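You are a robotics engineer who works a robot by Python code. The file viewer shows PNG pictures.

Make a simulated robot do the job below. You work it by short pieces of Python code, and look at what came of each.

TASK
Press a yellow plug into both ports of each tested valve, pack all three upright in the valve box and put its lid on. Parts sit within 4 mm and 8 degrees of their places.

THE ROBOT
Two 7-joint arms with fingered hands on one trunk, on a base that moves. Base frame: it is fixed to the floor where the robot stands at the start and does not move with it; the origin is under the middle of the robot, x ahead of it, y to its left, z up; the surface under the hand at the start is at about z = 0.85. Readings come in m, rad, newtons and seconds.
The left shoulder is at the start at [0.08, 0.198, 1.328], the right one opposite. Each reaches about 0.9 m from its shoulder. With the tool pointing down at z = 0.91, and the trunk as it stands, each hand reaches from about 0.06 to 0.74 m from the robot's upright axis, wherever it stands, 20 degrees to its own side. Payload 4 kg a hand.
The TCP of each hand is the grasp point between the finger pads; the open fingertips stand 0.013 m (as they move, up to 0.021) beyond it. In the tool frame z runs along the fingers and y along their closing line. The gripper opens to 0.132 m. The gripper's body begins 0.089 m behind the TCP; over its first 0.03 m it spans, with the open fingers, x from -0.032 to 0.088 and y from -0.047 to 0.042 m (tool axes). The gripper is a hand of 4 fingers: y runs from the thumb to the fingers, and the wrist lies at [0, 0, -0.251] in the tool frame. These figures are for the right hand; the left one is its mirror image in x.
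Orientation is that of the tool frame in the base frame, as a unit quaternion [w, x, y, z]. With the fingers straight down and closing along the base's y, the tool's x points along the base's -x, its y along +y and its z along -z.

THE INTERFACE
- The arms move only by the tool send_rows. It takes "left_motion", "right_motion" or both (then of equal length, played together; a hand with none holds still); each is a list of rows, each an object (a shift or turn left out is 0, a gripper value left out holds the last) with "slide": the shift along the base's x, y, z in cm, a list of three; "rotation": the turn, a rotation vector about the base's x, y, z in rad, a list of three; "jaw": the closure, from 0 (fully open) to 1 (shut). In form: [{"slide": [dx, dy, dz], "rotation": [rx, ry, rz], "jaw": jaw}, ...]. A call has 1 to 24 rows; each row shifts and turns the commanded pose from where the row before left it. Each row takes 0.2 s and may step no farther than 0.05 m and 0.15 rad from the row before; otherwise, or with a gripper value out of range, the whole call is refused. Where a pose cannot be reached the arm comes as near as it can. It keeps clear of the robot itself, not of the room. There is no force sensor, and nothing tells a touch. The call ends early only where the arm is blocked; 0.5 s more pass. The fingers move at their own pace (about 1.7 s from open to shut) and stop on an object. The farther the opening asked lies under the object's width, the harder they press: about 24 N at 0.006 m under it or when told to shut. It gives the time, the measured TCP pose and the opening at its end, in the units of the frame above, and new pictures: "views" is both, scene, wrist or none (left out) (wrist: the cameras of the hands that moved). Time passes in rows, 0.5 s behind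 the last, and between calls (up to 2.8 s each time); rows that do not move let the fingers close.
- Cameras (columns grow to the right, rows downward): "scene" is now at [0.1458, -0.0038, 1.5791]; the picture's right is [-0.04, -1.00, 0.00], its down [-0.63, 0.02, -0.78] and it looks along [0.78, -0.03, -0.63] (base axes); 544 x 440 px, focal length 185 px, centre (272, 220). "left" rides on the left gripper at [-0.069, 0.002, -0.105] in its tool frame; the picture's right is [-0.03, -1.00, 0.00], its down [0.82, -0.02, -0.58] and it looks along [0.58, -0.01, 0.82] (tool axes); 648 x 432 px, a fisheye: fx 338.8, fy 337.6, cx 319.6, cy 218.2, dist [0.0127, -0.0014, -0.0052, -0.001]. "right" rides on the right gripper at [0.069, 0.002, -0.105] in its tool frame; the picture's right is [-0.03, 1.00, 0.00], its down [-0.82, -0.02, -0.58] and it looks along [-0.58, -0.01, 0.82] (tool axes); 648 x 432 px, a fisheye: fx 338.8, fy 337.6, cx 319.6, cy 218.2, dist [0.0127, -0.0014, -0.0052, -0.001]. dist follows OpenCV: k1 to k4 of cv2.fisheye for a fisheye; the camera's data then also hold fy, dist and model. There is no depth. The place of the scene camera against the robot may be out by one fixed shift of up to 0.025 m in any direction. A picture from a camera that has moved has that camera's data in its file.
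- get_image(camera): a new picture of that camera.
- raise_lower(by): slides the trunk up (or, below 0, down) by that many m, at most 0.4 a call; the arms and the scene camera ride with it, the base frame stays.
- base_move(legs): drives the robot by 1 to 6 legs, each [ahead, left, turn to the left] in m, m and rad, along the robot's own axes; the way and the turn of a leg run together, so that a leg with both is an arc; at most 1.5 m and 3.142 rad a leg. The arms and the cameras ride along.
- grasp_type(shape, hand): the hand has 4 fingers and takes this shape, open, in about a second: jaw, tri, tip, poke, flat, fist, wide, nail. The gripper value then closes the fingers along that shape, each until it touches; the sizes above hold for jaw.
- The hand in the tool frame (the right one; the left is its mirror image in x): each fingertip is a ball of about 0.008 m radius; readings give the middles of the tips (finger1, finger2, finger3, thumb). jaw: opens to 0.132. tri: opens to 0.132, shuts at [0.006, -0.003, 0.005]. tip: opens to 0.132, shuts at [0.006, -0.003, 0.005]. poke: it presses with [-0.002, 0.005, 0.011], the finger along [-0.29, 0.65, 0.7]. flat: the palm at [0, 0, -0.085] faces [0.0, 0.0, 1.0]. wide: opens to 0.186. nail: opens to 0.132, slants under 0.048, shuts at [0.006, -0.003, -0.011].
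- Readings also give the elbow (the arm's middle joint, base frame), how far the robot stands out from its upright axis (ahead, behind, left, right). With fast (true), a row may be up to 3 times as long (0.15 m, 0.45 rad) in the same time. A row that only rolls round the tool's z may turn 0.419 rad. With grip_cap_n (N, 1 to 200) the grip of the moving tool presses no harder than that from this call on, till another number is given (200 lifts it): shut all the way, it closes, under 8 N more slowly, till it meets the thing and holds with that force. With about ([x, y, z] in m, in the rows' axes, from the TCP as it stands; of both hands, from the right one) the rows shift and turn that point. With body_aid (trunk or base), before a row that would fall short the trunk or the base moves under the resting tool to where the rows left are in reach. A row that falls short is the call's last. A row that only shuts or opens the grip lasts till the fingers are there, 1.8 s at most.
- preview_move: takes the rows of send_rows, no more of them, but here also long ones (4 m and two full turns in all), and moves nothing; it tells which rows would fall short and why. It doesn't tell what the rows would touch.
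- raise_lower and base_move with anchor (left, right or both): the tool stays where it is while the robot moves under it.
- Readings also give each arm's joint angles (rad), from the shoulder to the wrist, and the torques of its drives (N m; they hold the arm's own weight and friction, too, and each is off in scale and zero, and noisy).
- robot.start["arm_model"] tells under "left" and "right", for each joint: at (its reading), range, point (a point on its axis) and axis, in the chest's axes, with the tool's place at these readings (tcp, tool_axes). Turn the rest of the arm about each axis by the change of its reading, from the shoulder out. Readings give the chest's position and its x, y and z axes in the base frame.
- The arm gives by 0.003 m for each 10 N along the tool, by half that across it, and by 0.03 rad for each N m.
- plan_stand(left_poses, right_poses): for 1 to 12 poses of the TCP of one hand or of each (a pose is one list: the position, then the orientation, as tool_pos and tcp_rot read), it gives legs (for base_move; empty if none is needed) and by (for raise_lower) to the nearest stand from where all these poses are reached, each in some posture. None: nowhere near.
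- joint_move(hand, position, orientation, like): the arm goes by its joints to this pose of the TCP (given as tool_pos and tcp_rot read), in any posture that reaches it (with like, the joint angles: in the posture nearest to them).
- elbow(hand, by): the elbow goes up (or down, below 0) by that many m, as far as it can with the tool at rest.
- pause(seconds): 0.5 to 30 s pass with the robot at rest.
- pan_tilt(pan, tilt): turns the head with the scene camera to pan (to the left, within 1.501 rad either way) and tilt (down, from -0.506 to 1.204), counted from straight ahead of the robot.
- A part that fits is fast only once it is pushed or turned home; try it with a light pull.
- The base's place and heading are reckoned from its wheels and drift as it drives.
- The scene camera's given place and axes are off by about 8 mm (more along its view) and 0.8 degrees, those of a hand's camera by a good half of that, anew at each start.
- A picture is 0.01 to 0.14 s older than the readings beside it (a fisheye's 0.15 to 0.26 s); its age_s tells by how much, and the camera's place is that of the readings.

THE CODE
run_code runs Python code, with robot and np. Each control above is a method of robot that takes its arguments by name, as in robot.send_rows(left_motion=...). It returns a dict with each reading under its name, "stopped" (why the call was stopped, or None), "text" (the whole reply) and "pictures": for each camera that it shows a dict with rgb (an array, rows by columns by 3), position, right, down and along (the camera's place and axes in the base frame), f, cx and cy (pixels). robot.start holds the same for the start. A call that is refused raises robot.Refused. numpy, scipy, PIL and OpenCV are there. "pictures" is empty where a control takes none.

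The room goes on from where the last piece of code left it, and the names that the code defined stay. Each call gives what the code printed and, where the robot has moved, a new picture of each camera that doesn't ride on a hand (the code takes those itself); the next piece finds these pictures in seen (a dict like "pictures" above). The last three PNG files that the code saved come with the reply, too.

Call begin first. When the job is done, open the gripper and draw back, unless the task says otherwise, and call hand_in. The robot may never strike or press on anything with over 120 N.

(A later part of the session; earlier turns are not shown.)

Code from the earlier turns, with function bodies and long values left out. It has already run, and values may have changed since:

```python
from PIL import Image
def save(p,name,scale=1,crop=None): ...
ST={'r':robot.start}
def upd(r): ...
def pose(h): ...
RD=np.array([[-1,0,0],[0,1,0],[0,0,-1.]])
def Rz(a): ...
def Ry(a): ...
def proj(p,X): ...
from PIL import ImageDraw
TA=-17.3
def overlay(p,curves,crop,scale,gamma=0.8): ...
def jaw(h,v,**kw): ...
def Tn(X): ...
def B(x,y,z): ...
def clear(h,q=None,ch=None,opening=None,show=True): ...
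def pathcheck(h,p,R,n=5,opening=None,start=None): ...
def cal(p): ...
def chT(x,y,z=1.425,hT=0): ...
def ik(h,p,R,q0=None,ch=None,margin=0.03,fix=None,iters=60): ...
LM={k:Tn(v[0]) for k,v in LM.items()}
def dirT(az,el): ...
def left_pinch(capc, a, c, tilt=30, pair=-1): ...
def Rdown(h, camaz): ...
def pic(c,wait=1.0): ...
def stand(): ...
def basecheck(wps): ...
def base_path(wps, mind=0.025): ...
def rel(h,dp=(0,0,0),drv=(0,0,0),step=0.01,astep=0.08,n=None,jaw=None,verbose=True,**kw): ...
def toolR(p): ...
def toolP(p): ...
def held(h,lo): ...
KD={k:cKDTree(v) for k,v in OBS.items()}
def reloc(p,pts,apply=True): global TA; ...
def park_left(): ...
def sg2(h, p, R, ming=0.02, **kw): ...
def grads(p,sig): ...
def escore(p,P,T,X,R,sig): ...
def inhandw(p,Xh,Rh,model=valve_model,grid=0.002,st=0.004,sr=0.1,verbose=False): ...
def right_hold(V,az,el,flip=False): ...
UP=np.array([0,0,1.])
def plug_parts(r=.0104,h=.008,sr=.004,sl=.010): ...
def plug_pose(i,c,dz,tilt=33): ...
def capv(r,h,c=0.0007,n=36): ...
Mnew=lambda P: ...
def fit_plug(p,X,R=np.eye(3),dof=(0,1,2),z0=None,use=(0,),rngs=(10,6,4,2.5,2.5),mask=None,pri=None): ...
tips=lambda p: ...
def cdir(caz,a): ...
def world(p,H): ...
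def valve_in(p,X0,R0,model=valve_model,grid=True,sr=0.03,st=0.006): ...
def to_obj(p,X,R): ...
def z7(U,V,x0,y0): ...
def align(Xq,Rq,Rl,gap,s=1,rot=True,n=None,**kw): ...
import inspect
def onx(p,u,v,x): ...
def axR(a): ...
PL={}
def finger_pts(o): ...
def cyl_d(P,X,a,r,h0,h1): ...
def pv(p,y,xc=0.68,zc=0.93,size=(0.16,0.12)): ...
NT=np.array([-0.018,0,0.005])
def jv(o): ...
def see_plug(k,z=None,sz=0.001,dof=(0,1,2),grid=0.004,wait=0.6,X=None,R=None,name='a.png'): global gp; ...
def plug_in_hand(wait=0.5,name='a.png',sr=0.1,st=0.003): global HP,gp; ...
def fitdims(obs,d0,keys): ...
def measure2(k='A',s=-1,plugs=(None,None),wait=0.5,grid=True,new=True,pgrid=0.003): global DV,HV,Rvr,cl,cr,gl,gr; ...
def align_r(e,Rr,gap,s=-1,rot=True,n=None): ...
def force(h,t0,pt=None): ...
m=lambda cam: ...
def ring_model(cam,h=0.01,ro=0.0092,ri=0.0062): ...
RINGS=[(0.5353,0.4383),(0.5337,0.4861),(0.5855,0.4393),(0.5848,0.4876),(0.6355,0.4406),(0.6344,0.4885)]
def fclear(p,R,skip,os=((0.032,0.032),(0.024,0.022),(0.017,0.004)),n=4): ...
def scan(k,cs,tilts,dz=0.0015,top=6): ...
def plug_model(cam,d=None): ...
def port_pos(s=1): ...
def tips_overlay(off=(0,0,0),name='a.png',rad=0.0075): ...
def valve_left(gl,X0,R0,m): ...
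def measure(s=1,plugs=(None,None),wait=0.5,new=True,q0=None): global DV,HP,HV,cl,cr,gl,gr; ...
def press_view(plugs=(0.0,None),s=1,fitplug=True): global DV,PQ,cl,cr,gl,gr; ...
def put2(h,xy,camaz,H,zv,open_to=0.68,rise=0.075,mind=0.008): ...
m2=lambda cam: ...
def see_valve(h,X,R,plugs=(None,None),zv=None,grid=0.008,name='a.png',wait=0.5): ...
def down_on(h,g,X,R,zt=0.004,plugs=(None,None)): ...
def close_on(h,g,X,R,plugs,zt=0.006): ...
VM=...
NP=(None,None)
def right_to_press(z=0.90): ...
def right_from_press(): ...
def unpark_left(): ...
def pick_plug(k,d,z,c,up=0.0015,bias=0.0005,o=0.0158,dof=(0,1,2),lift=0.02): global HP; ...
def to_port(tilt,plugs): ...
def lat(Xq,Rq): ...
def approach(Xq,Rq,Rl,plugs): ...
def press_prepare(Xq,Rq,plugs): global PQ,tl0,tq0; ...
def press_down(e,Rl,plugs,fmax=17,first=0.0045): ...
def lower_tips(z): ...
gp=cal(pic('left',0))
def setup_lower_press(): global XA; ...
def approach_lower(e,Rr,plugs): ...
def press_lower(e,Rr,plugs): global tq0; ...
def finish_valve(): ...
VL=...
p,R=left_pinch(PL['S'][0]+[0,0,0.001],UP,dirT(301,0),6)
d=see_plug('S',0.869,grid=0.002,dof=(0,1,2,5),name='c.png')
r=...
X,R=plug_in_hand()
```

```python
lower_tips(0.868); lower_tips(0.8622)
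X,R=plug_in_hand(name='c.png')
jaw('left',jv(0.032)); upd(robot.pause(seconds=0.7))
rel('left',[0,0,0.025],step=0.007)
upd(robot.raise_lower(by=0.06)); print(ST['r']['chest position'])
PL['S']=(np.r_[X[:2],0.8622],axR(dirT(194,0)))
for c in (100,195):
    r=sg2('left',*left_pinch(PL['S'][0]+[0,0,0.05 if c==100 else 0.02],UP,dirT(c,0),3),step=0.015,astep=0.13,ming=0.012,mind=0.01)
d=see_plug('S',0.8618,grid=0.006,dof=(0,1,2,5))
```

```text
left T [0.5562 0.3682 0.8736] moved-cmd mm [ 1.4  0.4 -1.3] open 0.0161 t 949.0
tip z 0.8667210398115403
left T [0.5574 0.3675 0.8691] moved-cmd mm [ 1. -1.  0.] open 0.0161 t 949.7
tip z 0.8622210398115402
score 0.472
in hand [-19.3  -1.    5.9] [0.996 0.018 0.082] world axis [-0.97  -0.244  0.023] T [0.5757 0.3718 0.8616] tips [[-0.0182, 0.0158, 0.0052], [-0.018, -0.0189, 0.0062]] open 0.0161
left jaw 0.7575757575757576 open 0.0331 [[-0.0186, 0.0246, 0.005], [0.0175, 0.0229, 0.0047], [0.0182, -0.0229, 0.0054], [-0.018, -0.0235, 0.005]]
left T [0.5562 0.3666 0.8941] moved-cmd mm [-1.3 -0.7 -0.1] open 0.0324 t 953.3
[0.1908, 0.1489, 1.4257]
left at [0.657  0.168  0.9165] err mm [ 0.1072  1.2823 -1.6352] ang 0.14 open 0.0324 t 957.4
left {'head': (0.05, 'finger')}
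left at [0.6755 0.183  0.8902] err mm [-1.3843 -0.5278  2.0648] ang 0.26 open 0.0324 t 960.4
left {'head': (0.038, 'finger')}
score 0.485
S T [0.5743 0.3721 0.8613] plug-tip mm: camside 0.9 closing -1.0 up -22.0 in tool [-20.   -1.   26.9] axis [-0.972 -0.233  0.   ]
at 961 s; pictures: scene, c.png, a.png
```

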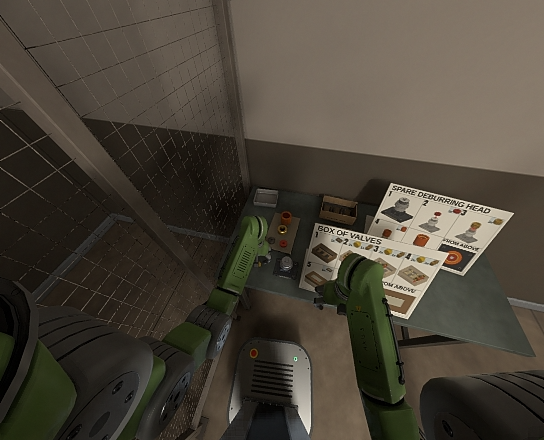

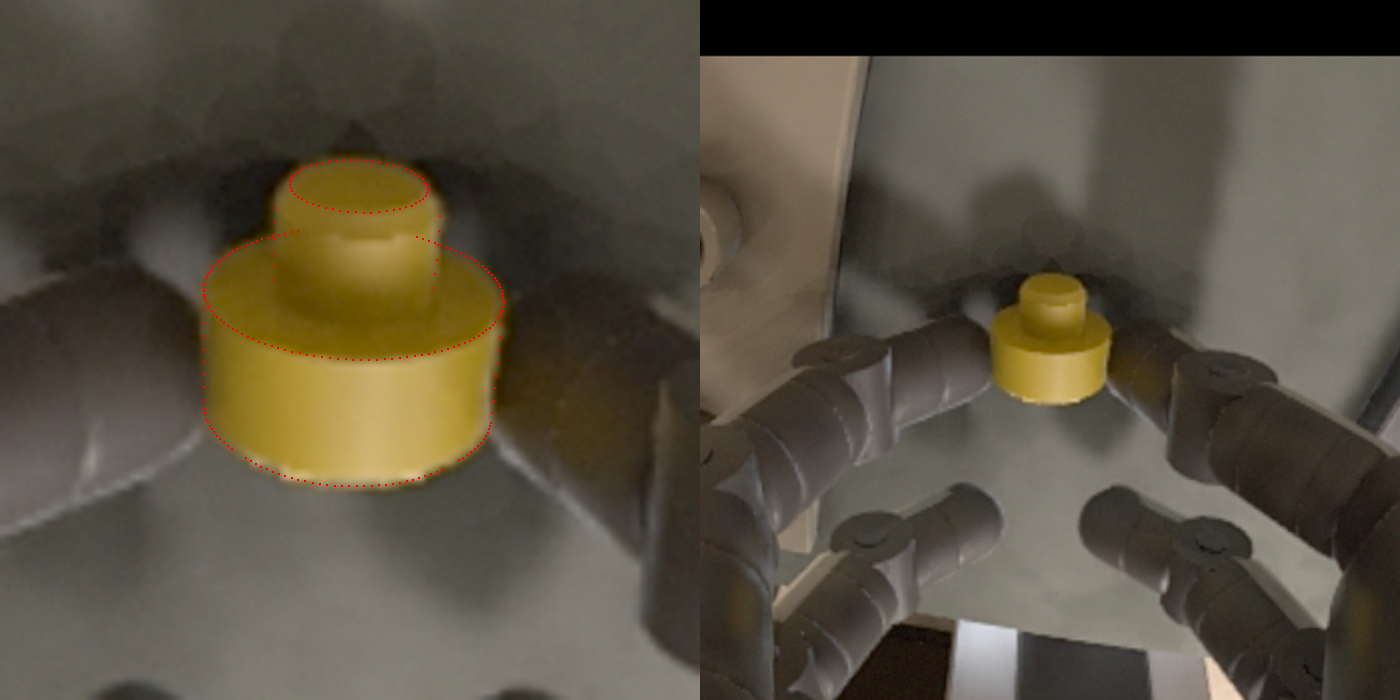

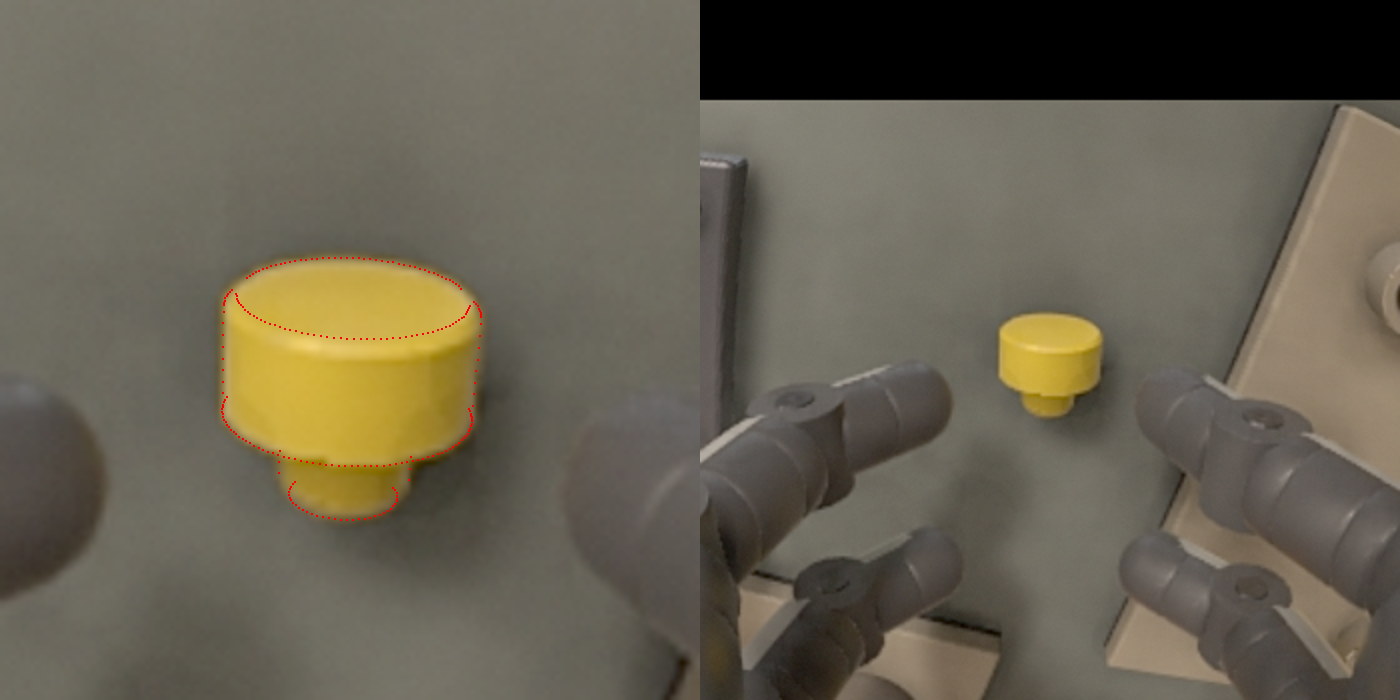

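```python
rel('left',d+[0,0,0.008],step=0.005); d=see_plug('S',0.8618,grid=0.002,dof=(0,1,2,5))
X,R=pick_plug('S',d,0.8618,195,up=0.0006,bias=0.0,o=0.0165,dof=(0,1,2,5),lift=0.004)
r=sg2('left',*left_pinch(B(0.568,0.372,0.873),UP,dirT(195,0),30),step=0.008,astep=0.08,ming=0.012,mind=0.005)
if r is not None: r=sg2('left',*left_pinch(B(0.566,0.372,0.871),UP,dirT(195,0),61),step=0.008,astep=0.08,ming=0.012,mind=0.005)
X,R=plug_in_hand(name='c.png'); print(Tn(toolP(gp)+toolR(gp)@NT),ST['r']['left_joint angles'])
```

```text
left T [0.5904 0.3765 0.8743] moved-cmd mm [ 0.4  0.4 -2. ] open 0.0324 t 961.9
score 0.47
S T [0.5738 0.3708 0.8607] plug-tip mm: camside -0.1 closing -0.6 up -7.0 in tool [-18.2  -0.6  12. ] axis [-0.972 -0.234  0.   ]
left T [0.5901 0.3763 0.8685] moved-cmd mm [-0.6 -0.8  0.5] open 0.0324 t 963.3
score 0.502
S T [0.5742 0.3711 0.861 ] plug-tip mm: camside -1.2 closing 0.2 up -0.6 in tool [-16.9   0.2   5.6] axis [-0.972 -0.236  0.   ]
left jaw 0.875 open 0.0163 [[-0.0179, 0.0166, 0.0047], [0.0175, 0.008, 0.002], [0.0176, -0.0078, 0.0026], [-0.0183, -0.0151, 0.0043]]
left T [0.5907 0.377  0.8732] moved-cmd mm [ 0.9  0.5 -1.5] open 0.0164 t 967.3
left T [0.5905 0.3762 0.8794] moved-cmd mm [-0.4 -0.7  2.2] open 0.017 t 968.4
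score 0.485
in hand [-16.2   1.1   7.4] [-0.997 -0.019 -0.069] world axis [-0.972 -0.236  0.022] T [0.5776 0.3712 0.8701] tips [[-0.018, 0.0175, 0.005], [-0.0178, -0.0146, 0.0052]] open 0.0157
left at [0.666  0.1853 0.8868] err mm [ 0.979  -0.9616  0.4699] ang 0.38 open 0.0158 t 970.8
left {'head': (0.042, 'finger'), 'table': (0.072, 'cam')}
left at [0.6535 0.1871 0.8878] err mm [-0.8859 -0.133  -1.3672] ang 0.21 open 0.0166 t 972.8
left {'head': (0.044, 'finger'), 'fence': (0.072, 'mid'), 'table': (0.022, 'cam')}
score 0.311
in hand [-15.6   1.3   9.6] [-0.996 -0.033 -0.082] world axis [-0.542 -0.11  -0.833] T [0.5706 0.372  0.8685] tips [[-0.0186, 0.019, 0.0051], [-0.0172, -0.0156, 0.0062]] open 0.0166
[0.5652 0.3719 0.8686] [-0.632, -0.429, 0.033, 1.77, 1.864, 0.887, 2.651]
at 973 s; pictures: scene, b.png, a.png, c.png
```

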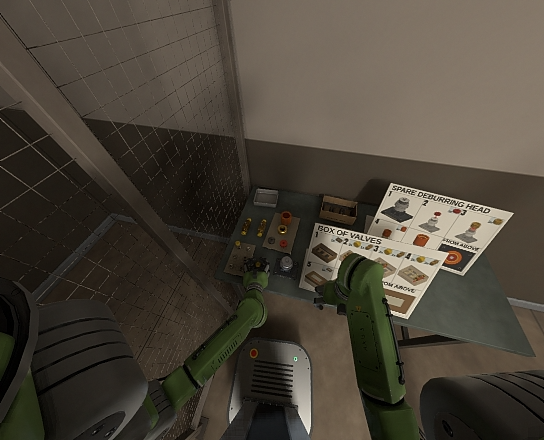

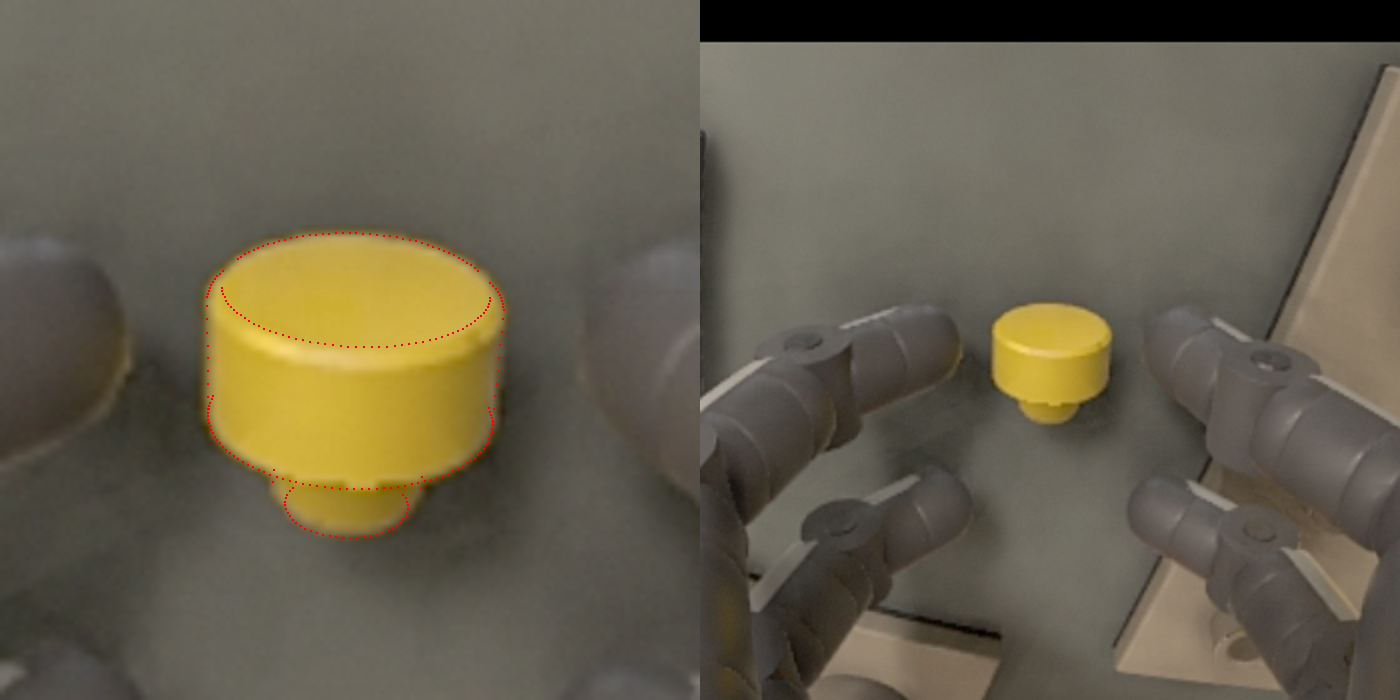

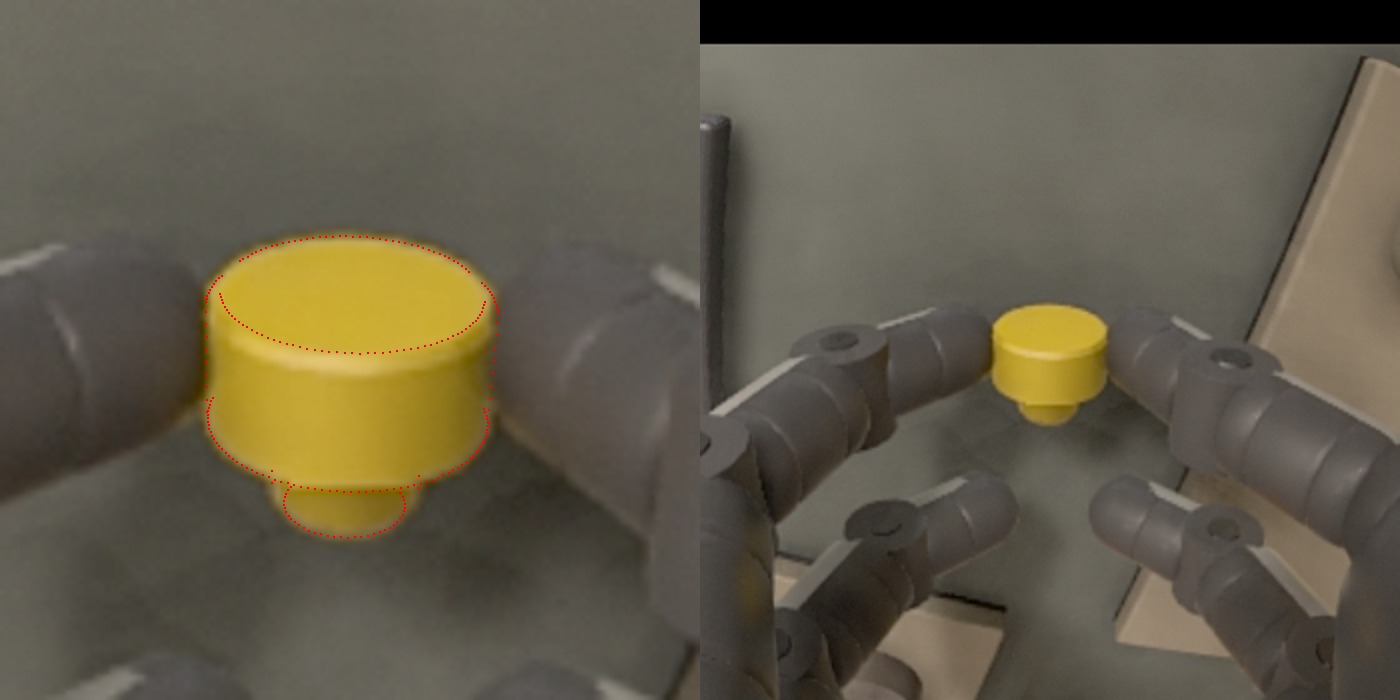

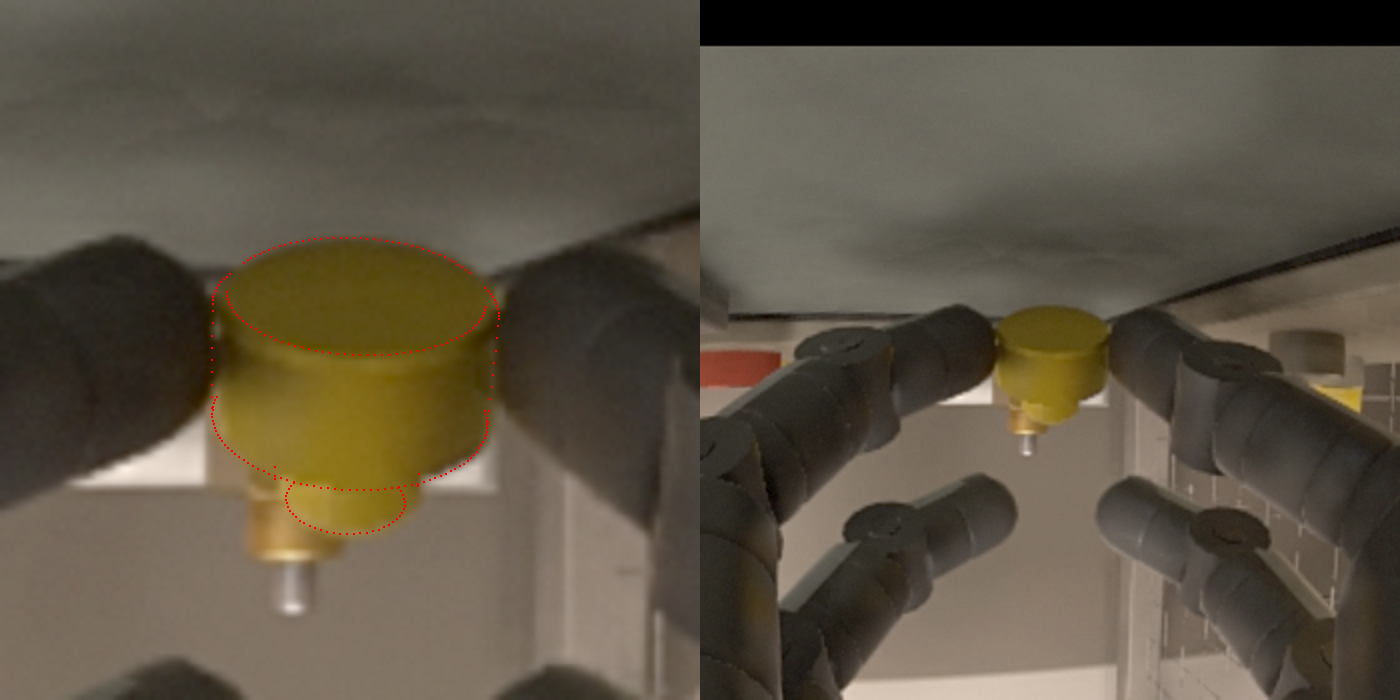

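```python
rel('left',[0,0,-0.0088],n=4); print((pose('left')[0]+pose('left')[1]@NT)[2])
jaw('left',jv(0.034)); upd(robot.pause(seconds=1.0))
p0,R0=pose('left'); t=p0+R0@NT
rel('left',[0,0,0.03],step=0.008)
r=sg2('left',*left_pinch(t+[0,0,0.04],UP,dirT(185,0),22),step=0.01,astep=0.1,ming=0.012,mind=0.005)
del PL['S']; PL['A']=(np.r_[t[:2],0.857]+dirT(195,0)*0.002,axR(-UP))
d=see_plug('A',0.857,sz=0.0005,grid=0.008)
PLT={k:(Tn(v[0]),Rz(-TA)@v[1]) for k,v in PL.items()}; VT={'M':Tn(VM[0]),'L':Tn(VL[0])}
print(LM,stand(),KD.keys())
```

```text
left T [0.5687 0.374  0.8791] moved-cmd mm [-0.4  1.3  0.1] open 0.0166 t 974.3
0.8609269646647422
left jaw 0.7424242424242424 open 0.035 [[-0.0176, 0.0248, 0.0042], [0.0178, 0.0236, 0.0057], [0.0179, -0.0239, 0.0051], [-0.0175, -0.0247, 0.0046]]
left T [0.5708 0.3758 0.9084] moved-cmd mm [ 2.5  1.2 -1. ] open 0.0348 t 978.4
left at [0.6626 0.1836 0.912 ] err mm [-0.9261 -1.804  -0.5864] ang 0.31 open 0.0348 t 980.6
left {'head': (0.043, 'finger')}
score 0.506
A T [0.5604 0.3715 0.8568] plug-tip mm: camside 3.0 closing -0.1 up -43.4 in tool [-36.9  -0.1  44.2] axis [ 0.  0. -1.]
{'red': array([0.7014, 0.2887, 0.8755]), 'gray': array([0.7037, 0.3484, 0.8769]), 'baseBL': array([0.7151, 0.172 , 0.8494]), 'boardFL': array([0.6681, 0.3827, 0.8573]), 'boardBR': array([0.8772, 0.2335, 0.8597]), 'pbBR': array([0.6646, 0.4146, 0.8581]), 'pbFR': array([0.5063, 0.4115, 0.857 ]), 'pbFL': array([0.5038, 0.5102, 0.8567]), 'boardFR': array([0.6631, 0.2414, 0.8557]), 'screwBL': array([0.6177, 0.2897, 0.8603]), 'screwFL': array([0.5598, 0.2893, 0.8618])} (np.float64(0.13958988257439875), np.float64(0.19640457064424516), np.float64(8.330847883950408)) dict_keys(['sheet1', 'sheet2', 'head', 'orange', 'ring'])
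at 981 s; pictures: scene, a.png
```

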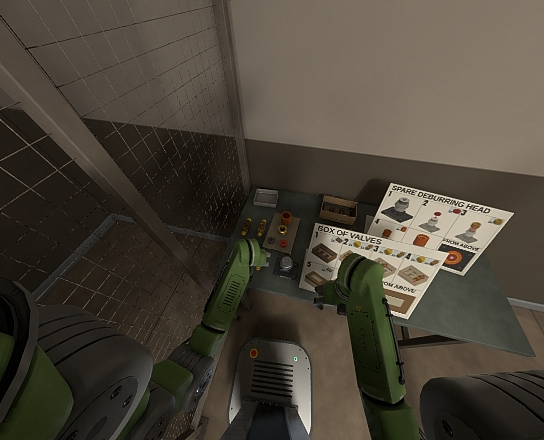

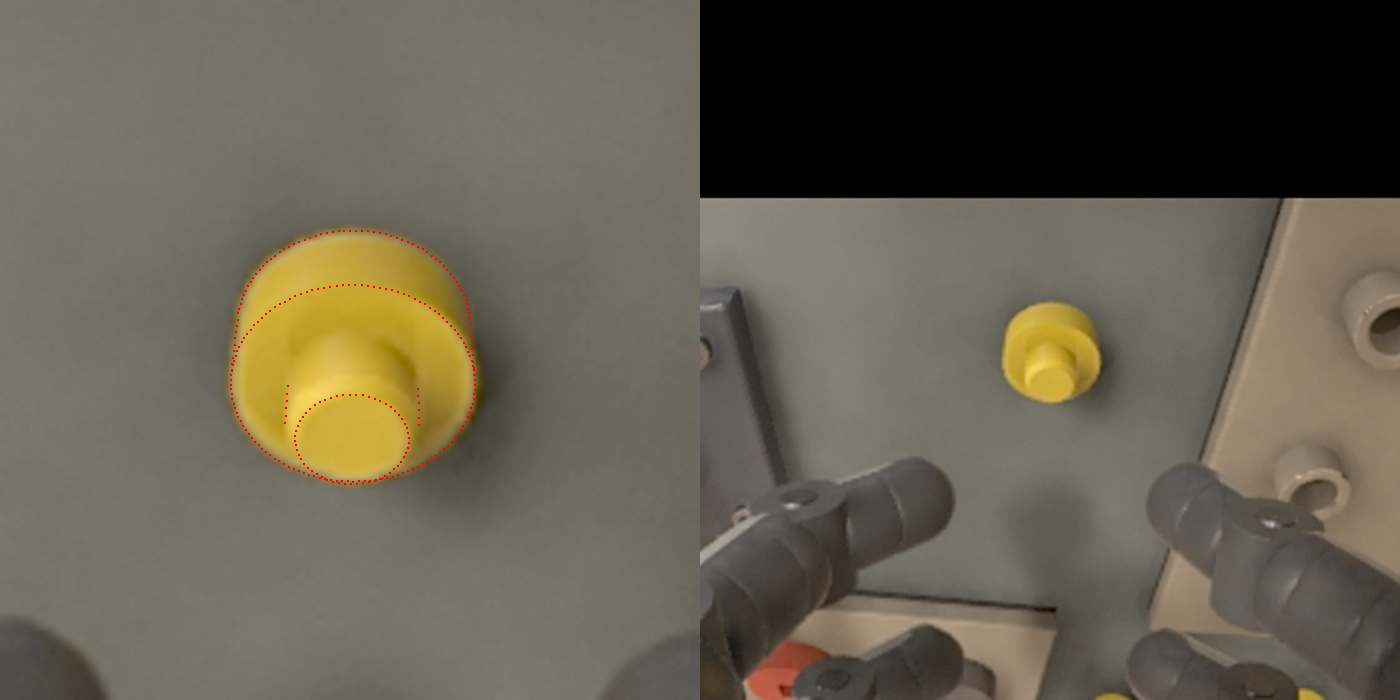

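```python
qr=np.array(ST['r']['right_joint angles']); print(qr)
for sx in (0.14,0.20):
  for sy in (-0.15,-0.25,-0.35):
    for hT in (8.3,):
        ch=chT(sx,sy,1.425,hT); out=[]
        q=qr.copy()
        for P,caz in (((0.50,-0.42,1.0),20),((0.62,-0.36,0.96),45),((0.686,-0.312,0.95),49),((0.686,-0.312,0.874),49)):
            q,e=ik('right',B(*P),Rdown('right',caz),q,ch,margin=0.05); c=clear('right',q,ch,0.046,False); k=min(c,key=lambda k:c[k][0]); out.append((round(e,4),k,c[k]))
        print(sx,sy,q.round(2),out)
```

```text
[-0.166 -1.049  1.189  1.787  2.155  2.503 -2.241]
0.14 -0.15 [ 0.09 -0.11  1.27  0.2   2.66  1.62 -2.86] [(np.float64(0.0119), 'sheet1', (0.129, 'cam')), (np.float64(0.0179), 'sheet1', (0.058, 'wrist2')), (np.float64(0.0), 'sheet1', (0.043, 'wrist2')), (np.float64(0.0), 'sheet1', (0.021, 'fore'))]
0.14 -0.25 [-0.13  0.03  0.81  0.71  2.55  1.87 -2.75] [(np.float64(0.0), 'sheet1', (0.135, 'cam')), (np.float64(0.0), 'sheet1', (0.065, 'finger')), (np.float64(0.0), 'sheet1', (0.043, 'wrist2')), (np.float64(0.0), 'sheet1', (0.028, 'wrist'))]
0.14 -0.35 [-0.32  0.24  0.61  0.66  2.57  1.83 -2.53] [(np.float64(0.0), 'sheet1', (0.135, 'cam')), (np.float64(0.0), 'sheet1', (0.065, 'finger')), (np.float64(0.0), 'sheet1', (0.043, 'wrist2')), (np.float64(0.0), 'sheet1', (0.028, 'wrist'))]
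0.2 -0.15 [ 0.09 -0.45  1.38  0.5   2.61  1.72 -2.9 ] [(np.float64(0.0302), 'sheet1', (0.117, 'cam')), (np.float64(0.021), 'sheet1', (0.055, 'wrist2')), (np.float64(0.0063), 'sheet1', (0.038, 'wrist2')), (np.float64(0.0), 'sheet1', (0.021, 'fore'))]
0.2 -0.25 [-0.17 -0.23  0.89  0.94  2.5   1.96 -2.75] [(np.float64(0.0), 'sheet1', (0.135, 'cam')), (np.float64(0.0), 'sheet1', (0.065, 'finger')), (np.float64(0.0), 'sheet1', (0.043, 'wrist2')), (np.float64(0.0), 'sheet1', (0.028, 'wrist'))]
0.2 -0.35 [-0.38 -0.03  0.76  0.85  2.52  1.93 -2.52] [(np.float64(0.0), 'sheet1', (0.135, 'cam')), (np.float64(0.0), 'sheet1', (0.065, 'finger')), (np.float64(0.0), 'sheet1', (0.043, 'wrist2')), (np.float64(0.0), 'sheet1', (0.028, 'wrist'))]
at 981 s; pictures: none, as the robot has not moved
```

```python
r=sg2('left',*left_pinch(B(0.59,0.44,1.0),UP,dirT(175,0),5),step=0.02,ming=0.012)
park_left(); print(Tn(np.array(ST['r']['left_elbow'])),Tn(pose('right')[0]))
r=base_path([(0.15,-0.31,8.33)])
upd(robot.pan_tilt(pan=-0.1,tilt=0.95))
```

```text
left at [0.7105 0.2395 1.0058] err mm [ 1.0151  1.0797 -0.7498] ang 0.4 open 0.0346 t 983.4
left {}
left at [0.704  0.2524 1.1212] err mm [-1.8516  0.758   1.2   ] ang 0.51 open 0.0346 t 984.9
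left {'fence': (0.076, 'wrist')}
left at [0.785  0.2366 1.299 ] err mm [-0.1709 -0.6046 -1.    ] ang 0.37 open 0.0346 t 986.5
left {'fence': (0.076, 'wrist')}
[0.3146 0.4242 1.1562] [0.4477 0.0787 1.001 ]
{('right', 'sheet1'): (0.064, 'cam')}
stand [ 0.153 -0.305  8.961] t 989.9
at 991 s; pictures: scene
```

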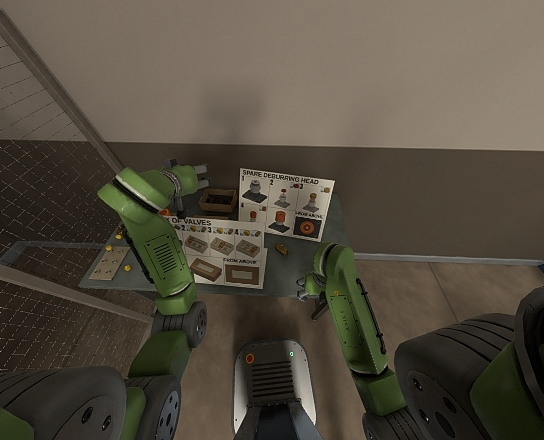

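```python
r=sg2('right',B(0.58,-0.41,0.98),Rdown('right',30),step=0.02)
if r is not None: r=sg2('right',B(0.672,-0.355,0.96),Rdown('right',49),step=0.015,mind=0.03)
g=cal(pic('right')); 
ex=[np.array([B(0.51,-0.245,0.852),B(0.64,-0.245,1.135)]),np.array([B(0.686,-0.312,0.868)])]
im=Image.fromarray(overlay(g,[],(0,0,648,432),2,0.6)); dr=ImageDraw.Draw(im)
for t in np.linspace(0,0.7,30):
    q=(proj(g,B(0.51+0.13*t,-0.245,0.852+0.283*t))[0]+.5)*2; dr.ellipse([q[0]-2,q[1]-2,q[0]+2,q[1]+2],fill='red')
q=(proj(g,B(0.686,-0.312,0.868))[0]+.5)*2; dr.ellipse([q[0]-3,q[1]-3,q[0]+3,q[1]+3],fill='cyan'); im.save('a.png')
```

```text
right at [ 0.431  -0.5594  0.9794] err mm [ 1.9895  3.4266 -0.6   ] ang 0.17 open 0.0438 t 993.3
right {}
right at [ 0.5322 -0.5385  0.9607] err mm [-1.0657 -0.5705  0.7   ] ang 0.35 open 0.0438 t 995.4
right {'sheet1': (0.075, 'wrist2'), 'sheet2': (0.079, 'finger')}
at 996 s; pictures: scene, a.png
```

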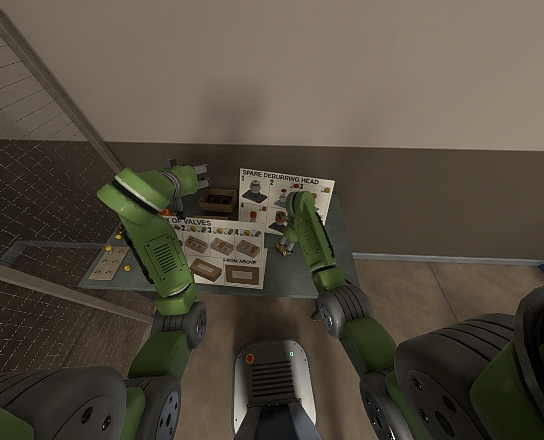

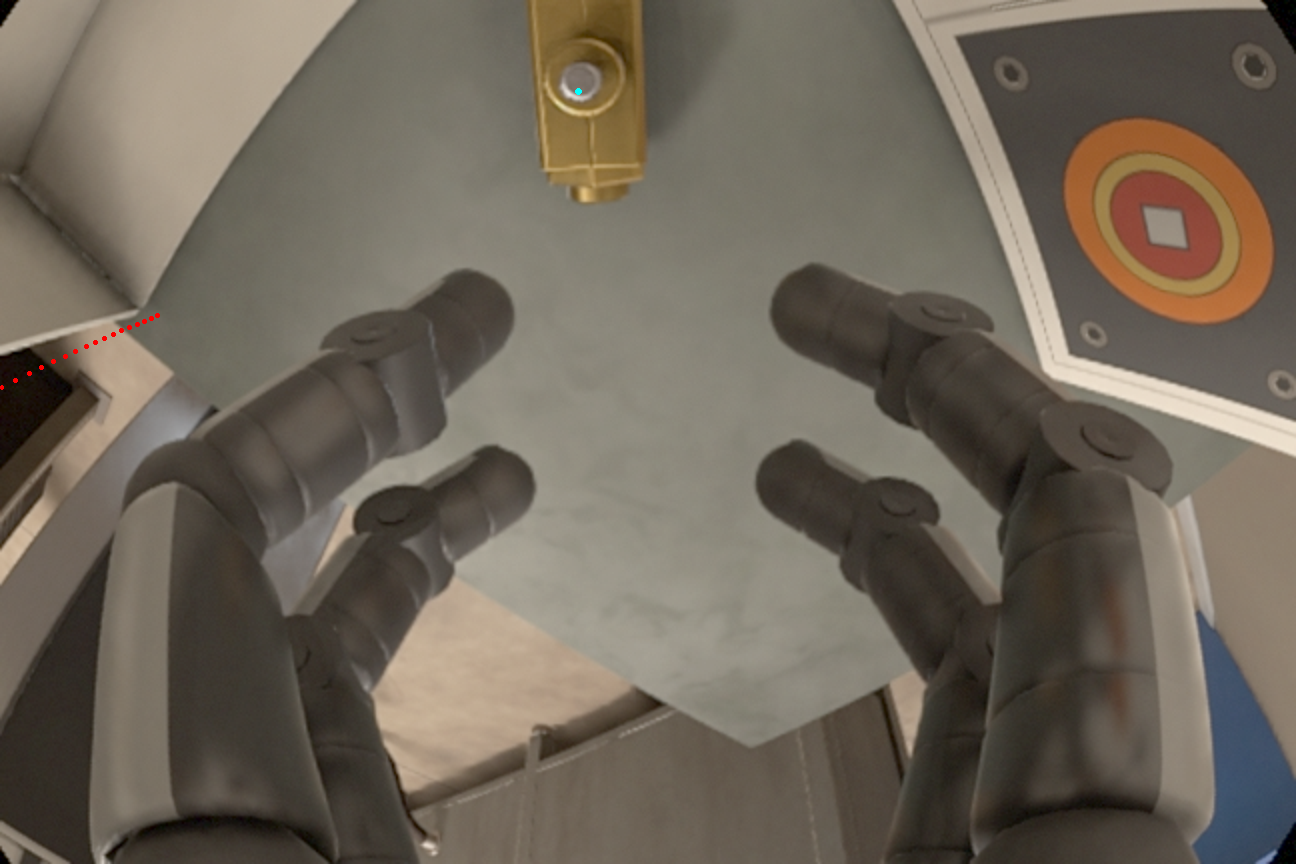

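```python
r=sg2('right',B(0.688,-0.314,0.945),Rdown('right',49),step=0.012,mind=0.02)
g,X,R=see_valve('right',B(0.69,-0.313,0.87),Rz(TA+49),NP,name='c.png')
w,q,e=pathcheck('right',X+[0,0,0.004],Rdown('right',np.degrees(np.arctan2(R[1,0],R[0,0]))-TA)); print({k:v for k,v in w.items() if v[0]<0.06})
if w['sheet1'][0]>0.018: g,X,R=down_on('right',g,X,R,zt=0.004)
```

```text
right at [ 0.5605 -0.5038  0.9455] err mm [-0.3187 -0.1901  0.5   ] ang 0.33 open 0.0438 t 997.9
right {'sheet1': (0.047, 'wrist2'), 'sheet2': (0.064, 'finger')}
score 0.359
valve T [ 0.6938 -0.311   0.8703] az 49.9 in tool [ 6.   1.4 75.4]
{'sheet1': (0.031, 'wrist'), 'sheet2': (0.038, 'finger')}
right T [ 0.6944 -0.3103  0.8728] moved-cmd mm [ 1.2  1.9 -0.1] open 0.0438 t 1000.8
score 0.399
valve T [ 0.6931 -0.3087  0.8705] az 50.0 in tool [-0.2 -0.1  3. ]
at 1001 s; pictures: scene, c.png, a.png
```

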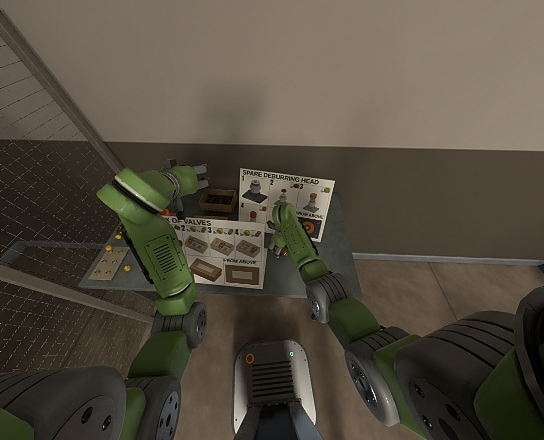

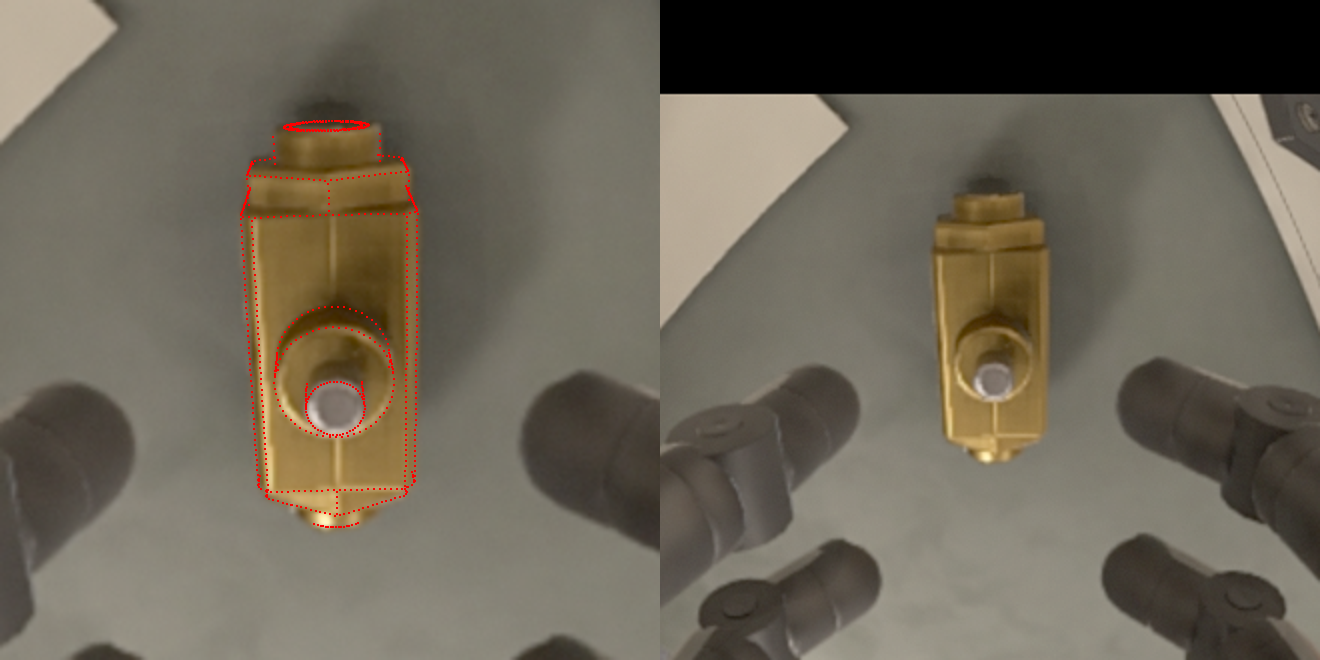

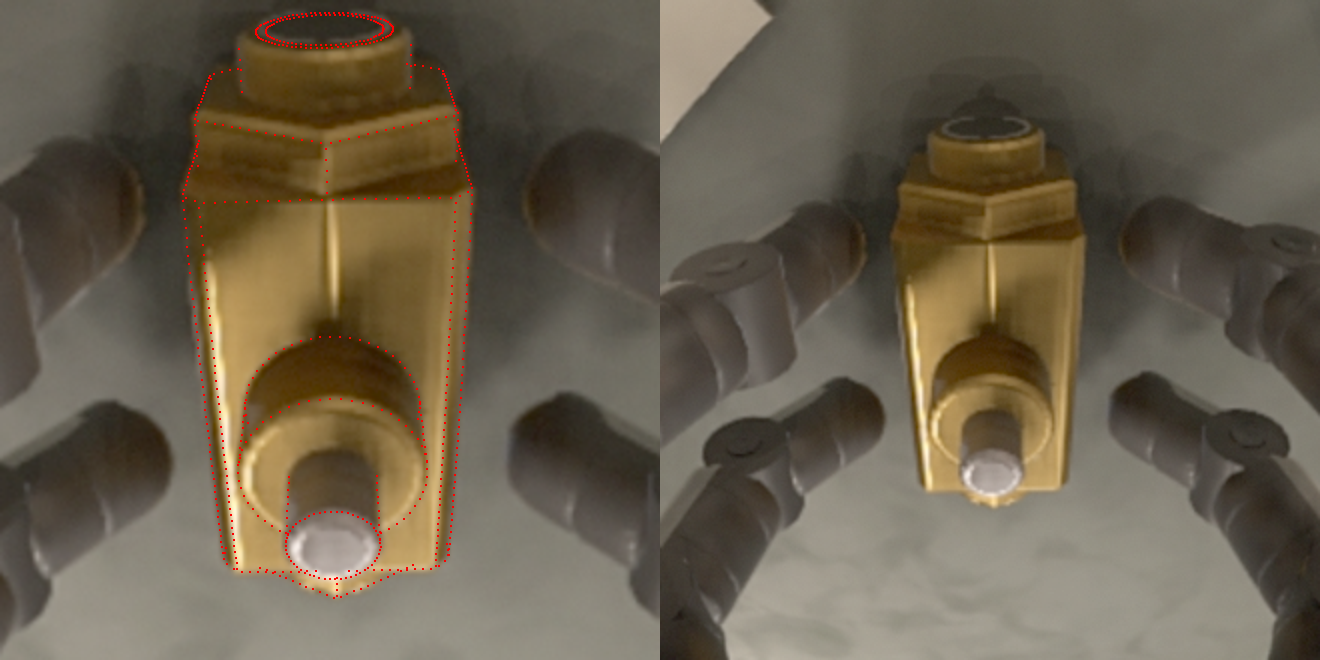

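```python
HV=close_on('right',g,X,R,NP,zt=0.004)
if held('right',0.02):
    rel('right',[0,0,0.04],step=0.01)
    r=sg2('right',B(0.64,-0.38,0.93),Rdown('right',40),step=0.012,mind=0.02)
    if r is not None and held('right',0.02): r=sg2('right',B(0.54,-0.42,0.96),Rdown('right',10),step=0.015,mind=0.02)
    if r is not None and held('right',0.02): r=sg2('right',B(0.47,-0.425,1.0),Rdown('right',0),step=0.015,mind=0.02)
    print(ST['r']['right_joint angles'],ST['r']['chest position']); basecheck([(0.14,0.196,8.96)])
```

```text
right jaw 1.0 open 0.0256 [[0.0191, 0.0188, 0.0036], [-0.0181, 0.0194, 0.0047], [-0.0177, -0.0188, 0.0037], [0.0188, -0.019, 0.0044]]
right T [ 0.6942 -0.3102  0.8798] moved-cmd mm [-0.4  0.8  1.7] open 0.0256 t 1005.2
score 0.406
in hand [-0.2  0.2  2.5] [[1.0, 0.001, 0.012], [0.001, -1.0, 0.005], [0.012, -0.005, -1.0]] 0.0256 [[0.0191, 0.0188, 0.0036], [-0.0181, 0.0194, 0.0047], [-0.0177, -0.0188, 0.0037], [0.0188, -0.019, 0.0044]]
right T [ 0.6931 -0.3122  0.9198] moved-cmd mm [-1.7 -1.6 -0. ] open 0.0256 t 1007.0
right at [ 0.4952 -0.5512  0.9304] err mm [-0.0438  0.989   0.4   ] ang 0.26 open 0.0256 t 1009.6
right {}
right at [ 0.3887 -0.5598  0.9607] err mm [0.8477 0.578  0.7   ] ang 0.35 open 0.0256 t 1011.7
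right {}
right at [ 0.3213 -0.5434  0.9985] err mm [ 1.7282  0.7676 -1.5   ] ang 0.19 open 0.0256 t 1013.4
right {}
[-0.152, -1.056, 1.218, 1.749, 2.185, 2.461, -2.22] [0.0539, -0.3376, 1.4262]
{('right', 'sheet1'): (0.055, 'cam')}
at 1013 s; pictures: scene, b.png
```

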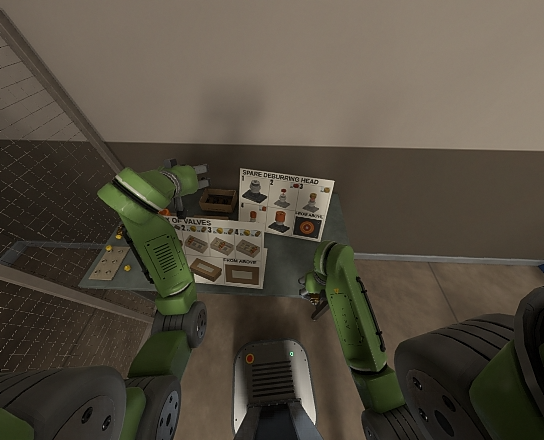

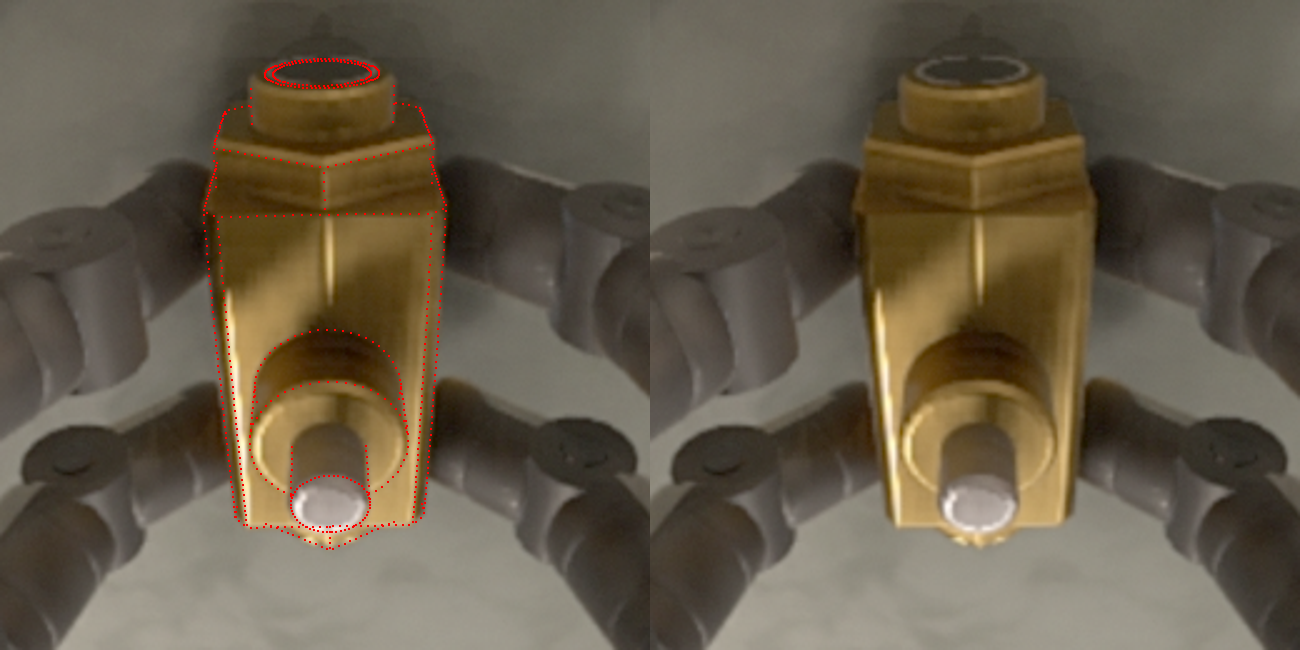

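```python
r=base_path([(0.14,0.19,8.96)]); held('right',0.02)
upd(robot.pan_tilt(pan=0.1,tilt=0.95))
r=sg2('left',B(0.62,0.44,1.10),Rz(TA+5)@Ry(-30)@RD@Rz(-175),step=0.03,ming=0.015)
if r is not None: r=sg2('left',B(0.60,0.43,0.97),Rdown('left',180),step=0.025,ming=0.015)
g=cal(pic('left'))
def draw_pts(g,P,name='a.png'):
    im=Image.fromarray(overlay(g,[],(0,0,648,432),2,0.6)); dr=ImageDraw.Draw(im)
    for q in (proj(g,np.array(P))+.5)*2: dr.ellipse([q[0]-3,q[1]-3,q[0]+3,q[1]+3],fill='red')
    im.save(name)
draw_pts(g,[B(x,y,0.867) for x,y in RINGS]+[B(*PLT['A'][0])])
```

```text
{('right', 'sheet1'): (0.055, 'cam')}
stand [0.144 0.192 9.19 ] t 1017.1
left at [0.722  0.2374 1.1004] err mm [0.0651 1.2927 0.4   ] ang 0.26 open 0.0346 t 1020.1
left {}
left at [0.6974 0.2307 0.9729] err mm [-2.4571 -1.8615  2.9   ] ang 0.58 open 0.0346 t 1021.9
left {}
at 1023 s; pictures: scene, a.png
```

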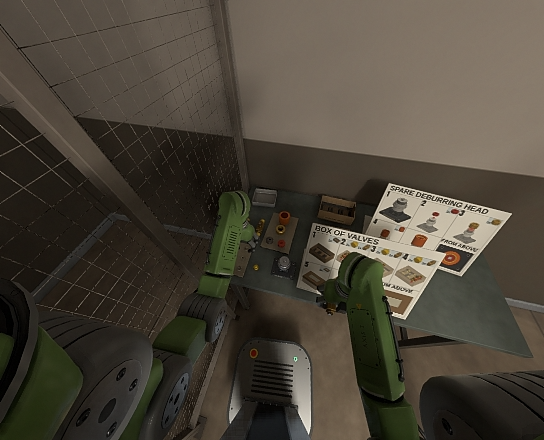

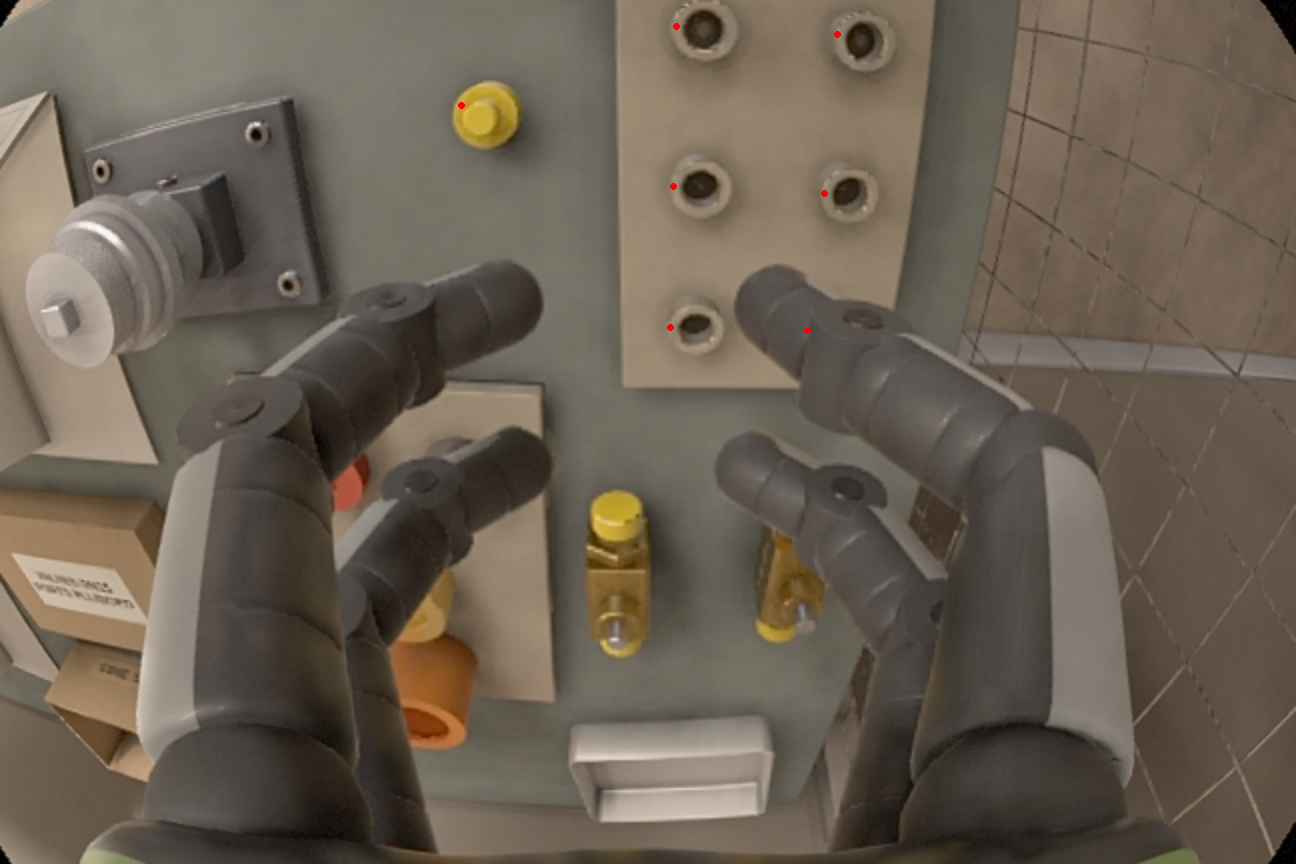

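```python
for i,(x,y) in enumerate(RINGS): LM['r%d'%i]=np.array([x,y,0.867])
reloc(g,{'r0':(705,30),'r1':(864,41),'r2':(701,187),'r3':(850,194),'r4':(696,326),'screwFL':(257,133),'screwBL':(289,283),'pbBR':(624,387)})
PL={k:(B(*v[0]),Rz(TA)@v[1]) for k,v in PLT.items()}
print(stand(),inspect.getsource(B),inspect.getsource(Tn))
d=see_plug('A',0.857,sz=0.0005,grid=0.004,wait=0)
RW=(B(0.45,0.08,1.0),Rdown('right',0)); RW2=(B(0.515,0.19,0.985),Rdown('right',40))
```

```text
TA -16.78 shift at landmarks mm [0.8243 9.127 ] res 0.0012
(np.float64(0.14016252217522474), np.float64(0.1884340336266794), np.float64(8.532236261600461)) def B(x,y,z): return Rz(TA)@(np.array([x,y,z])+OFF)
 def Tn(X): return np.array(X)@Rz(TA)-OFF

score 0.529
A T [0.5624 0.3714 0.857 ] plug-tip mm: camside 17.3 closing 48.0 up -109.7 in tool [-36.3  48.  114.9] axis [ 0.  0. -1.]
at 1023 s; pictures: a.png
```

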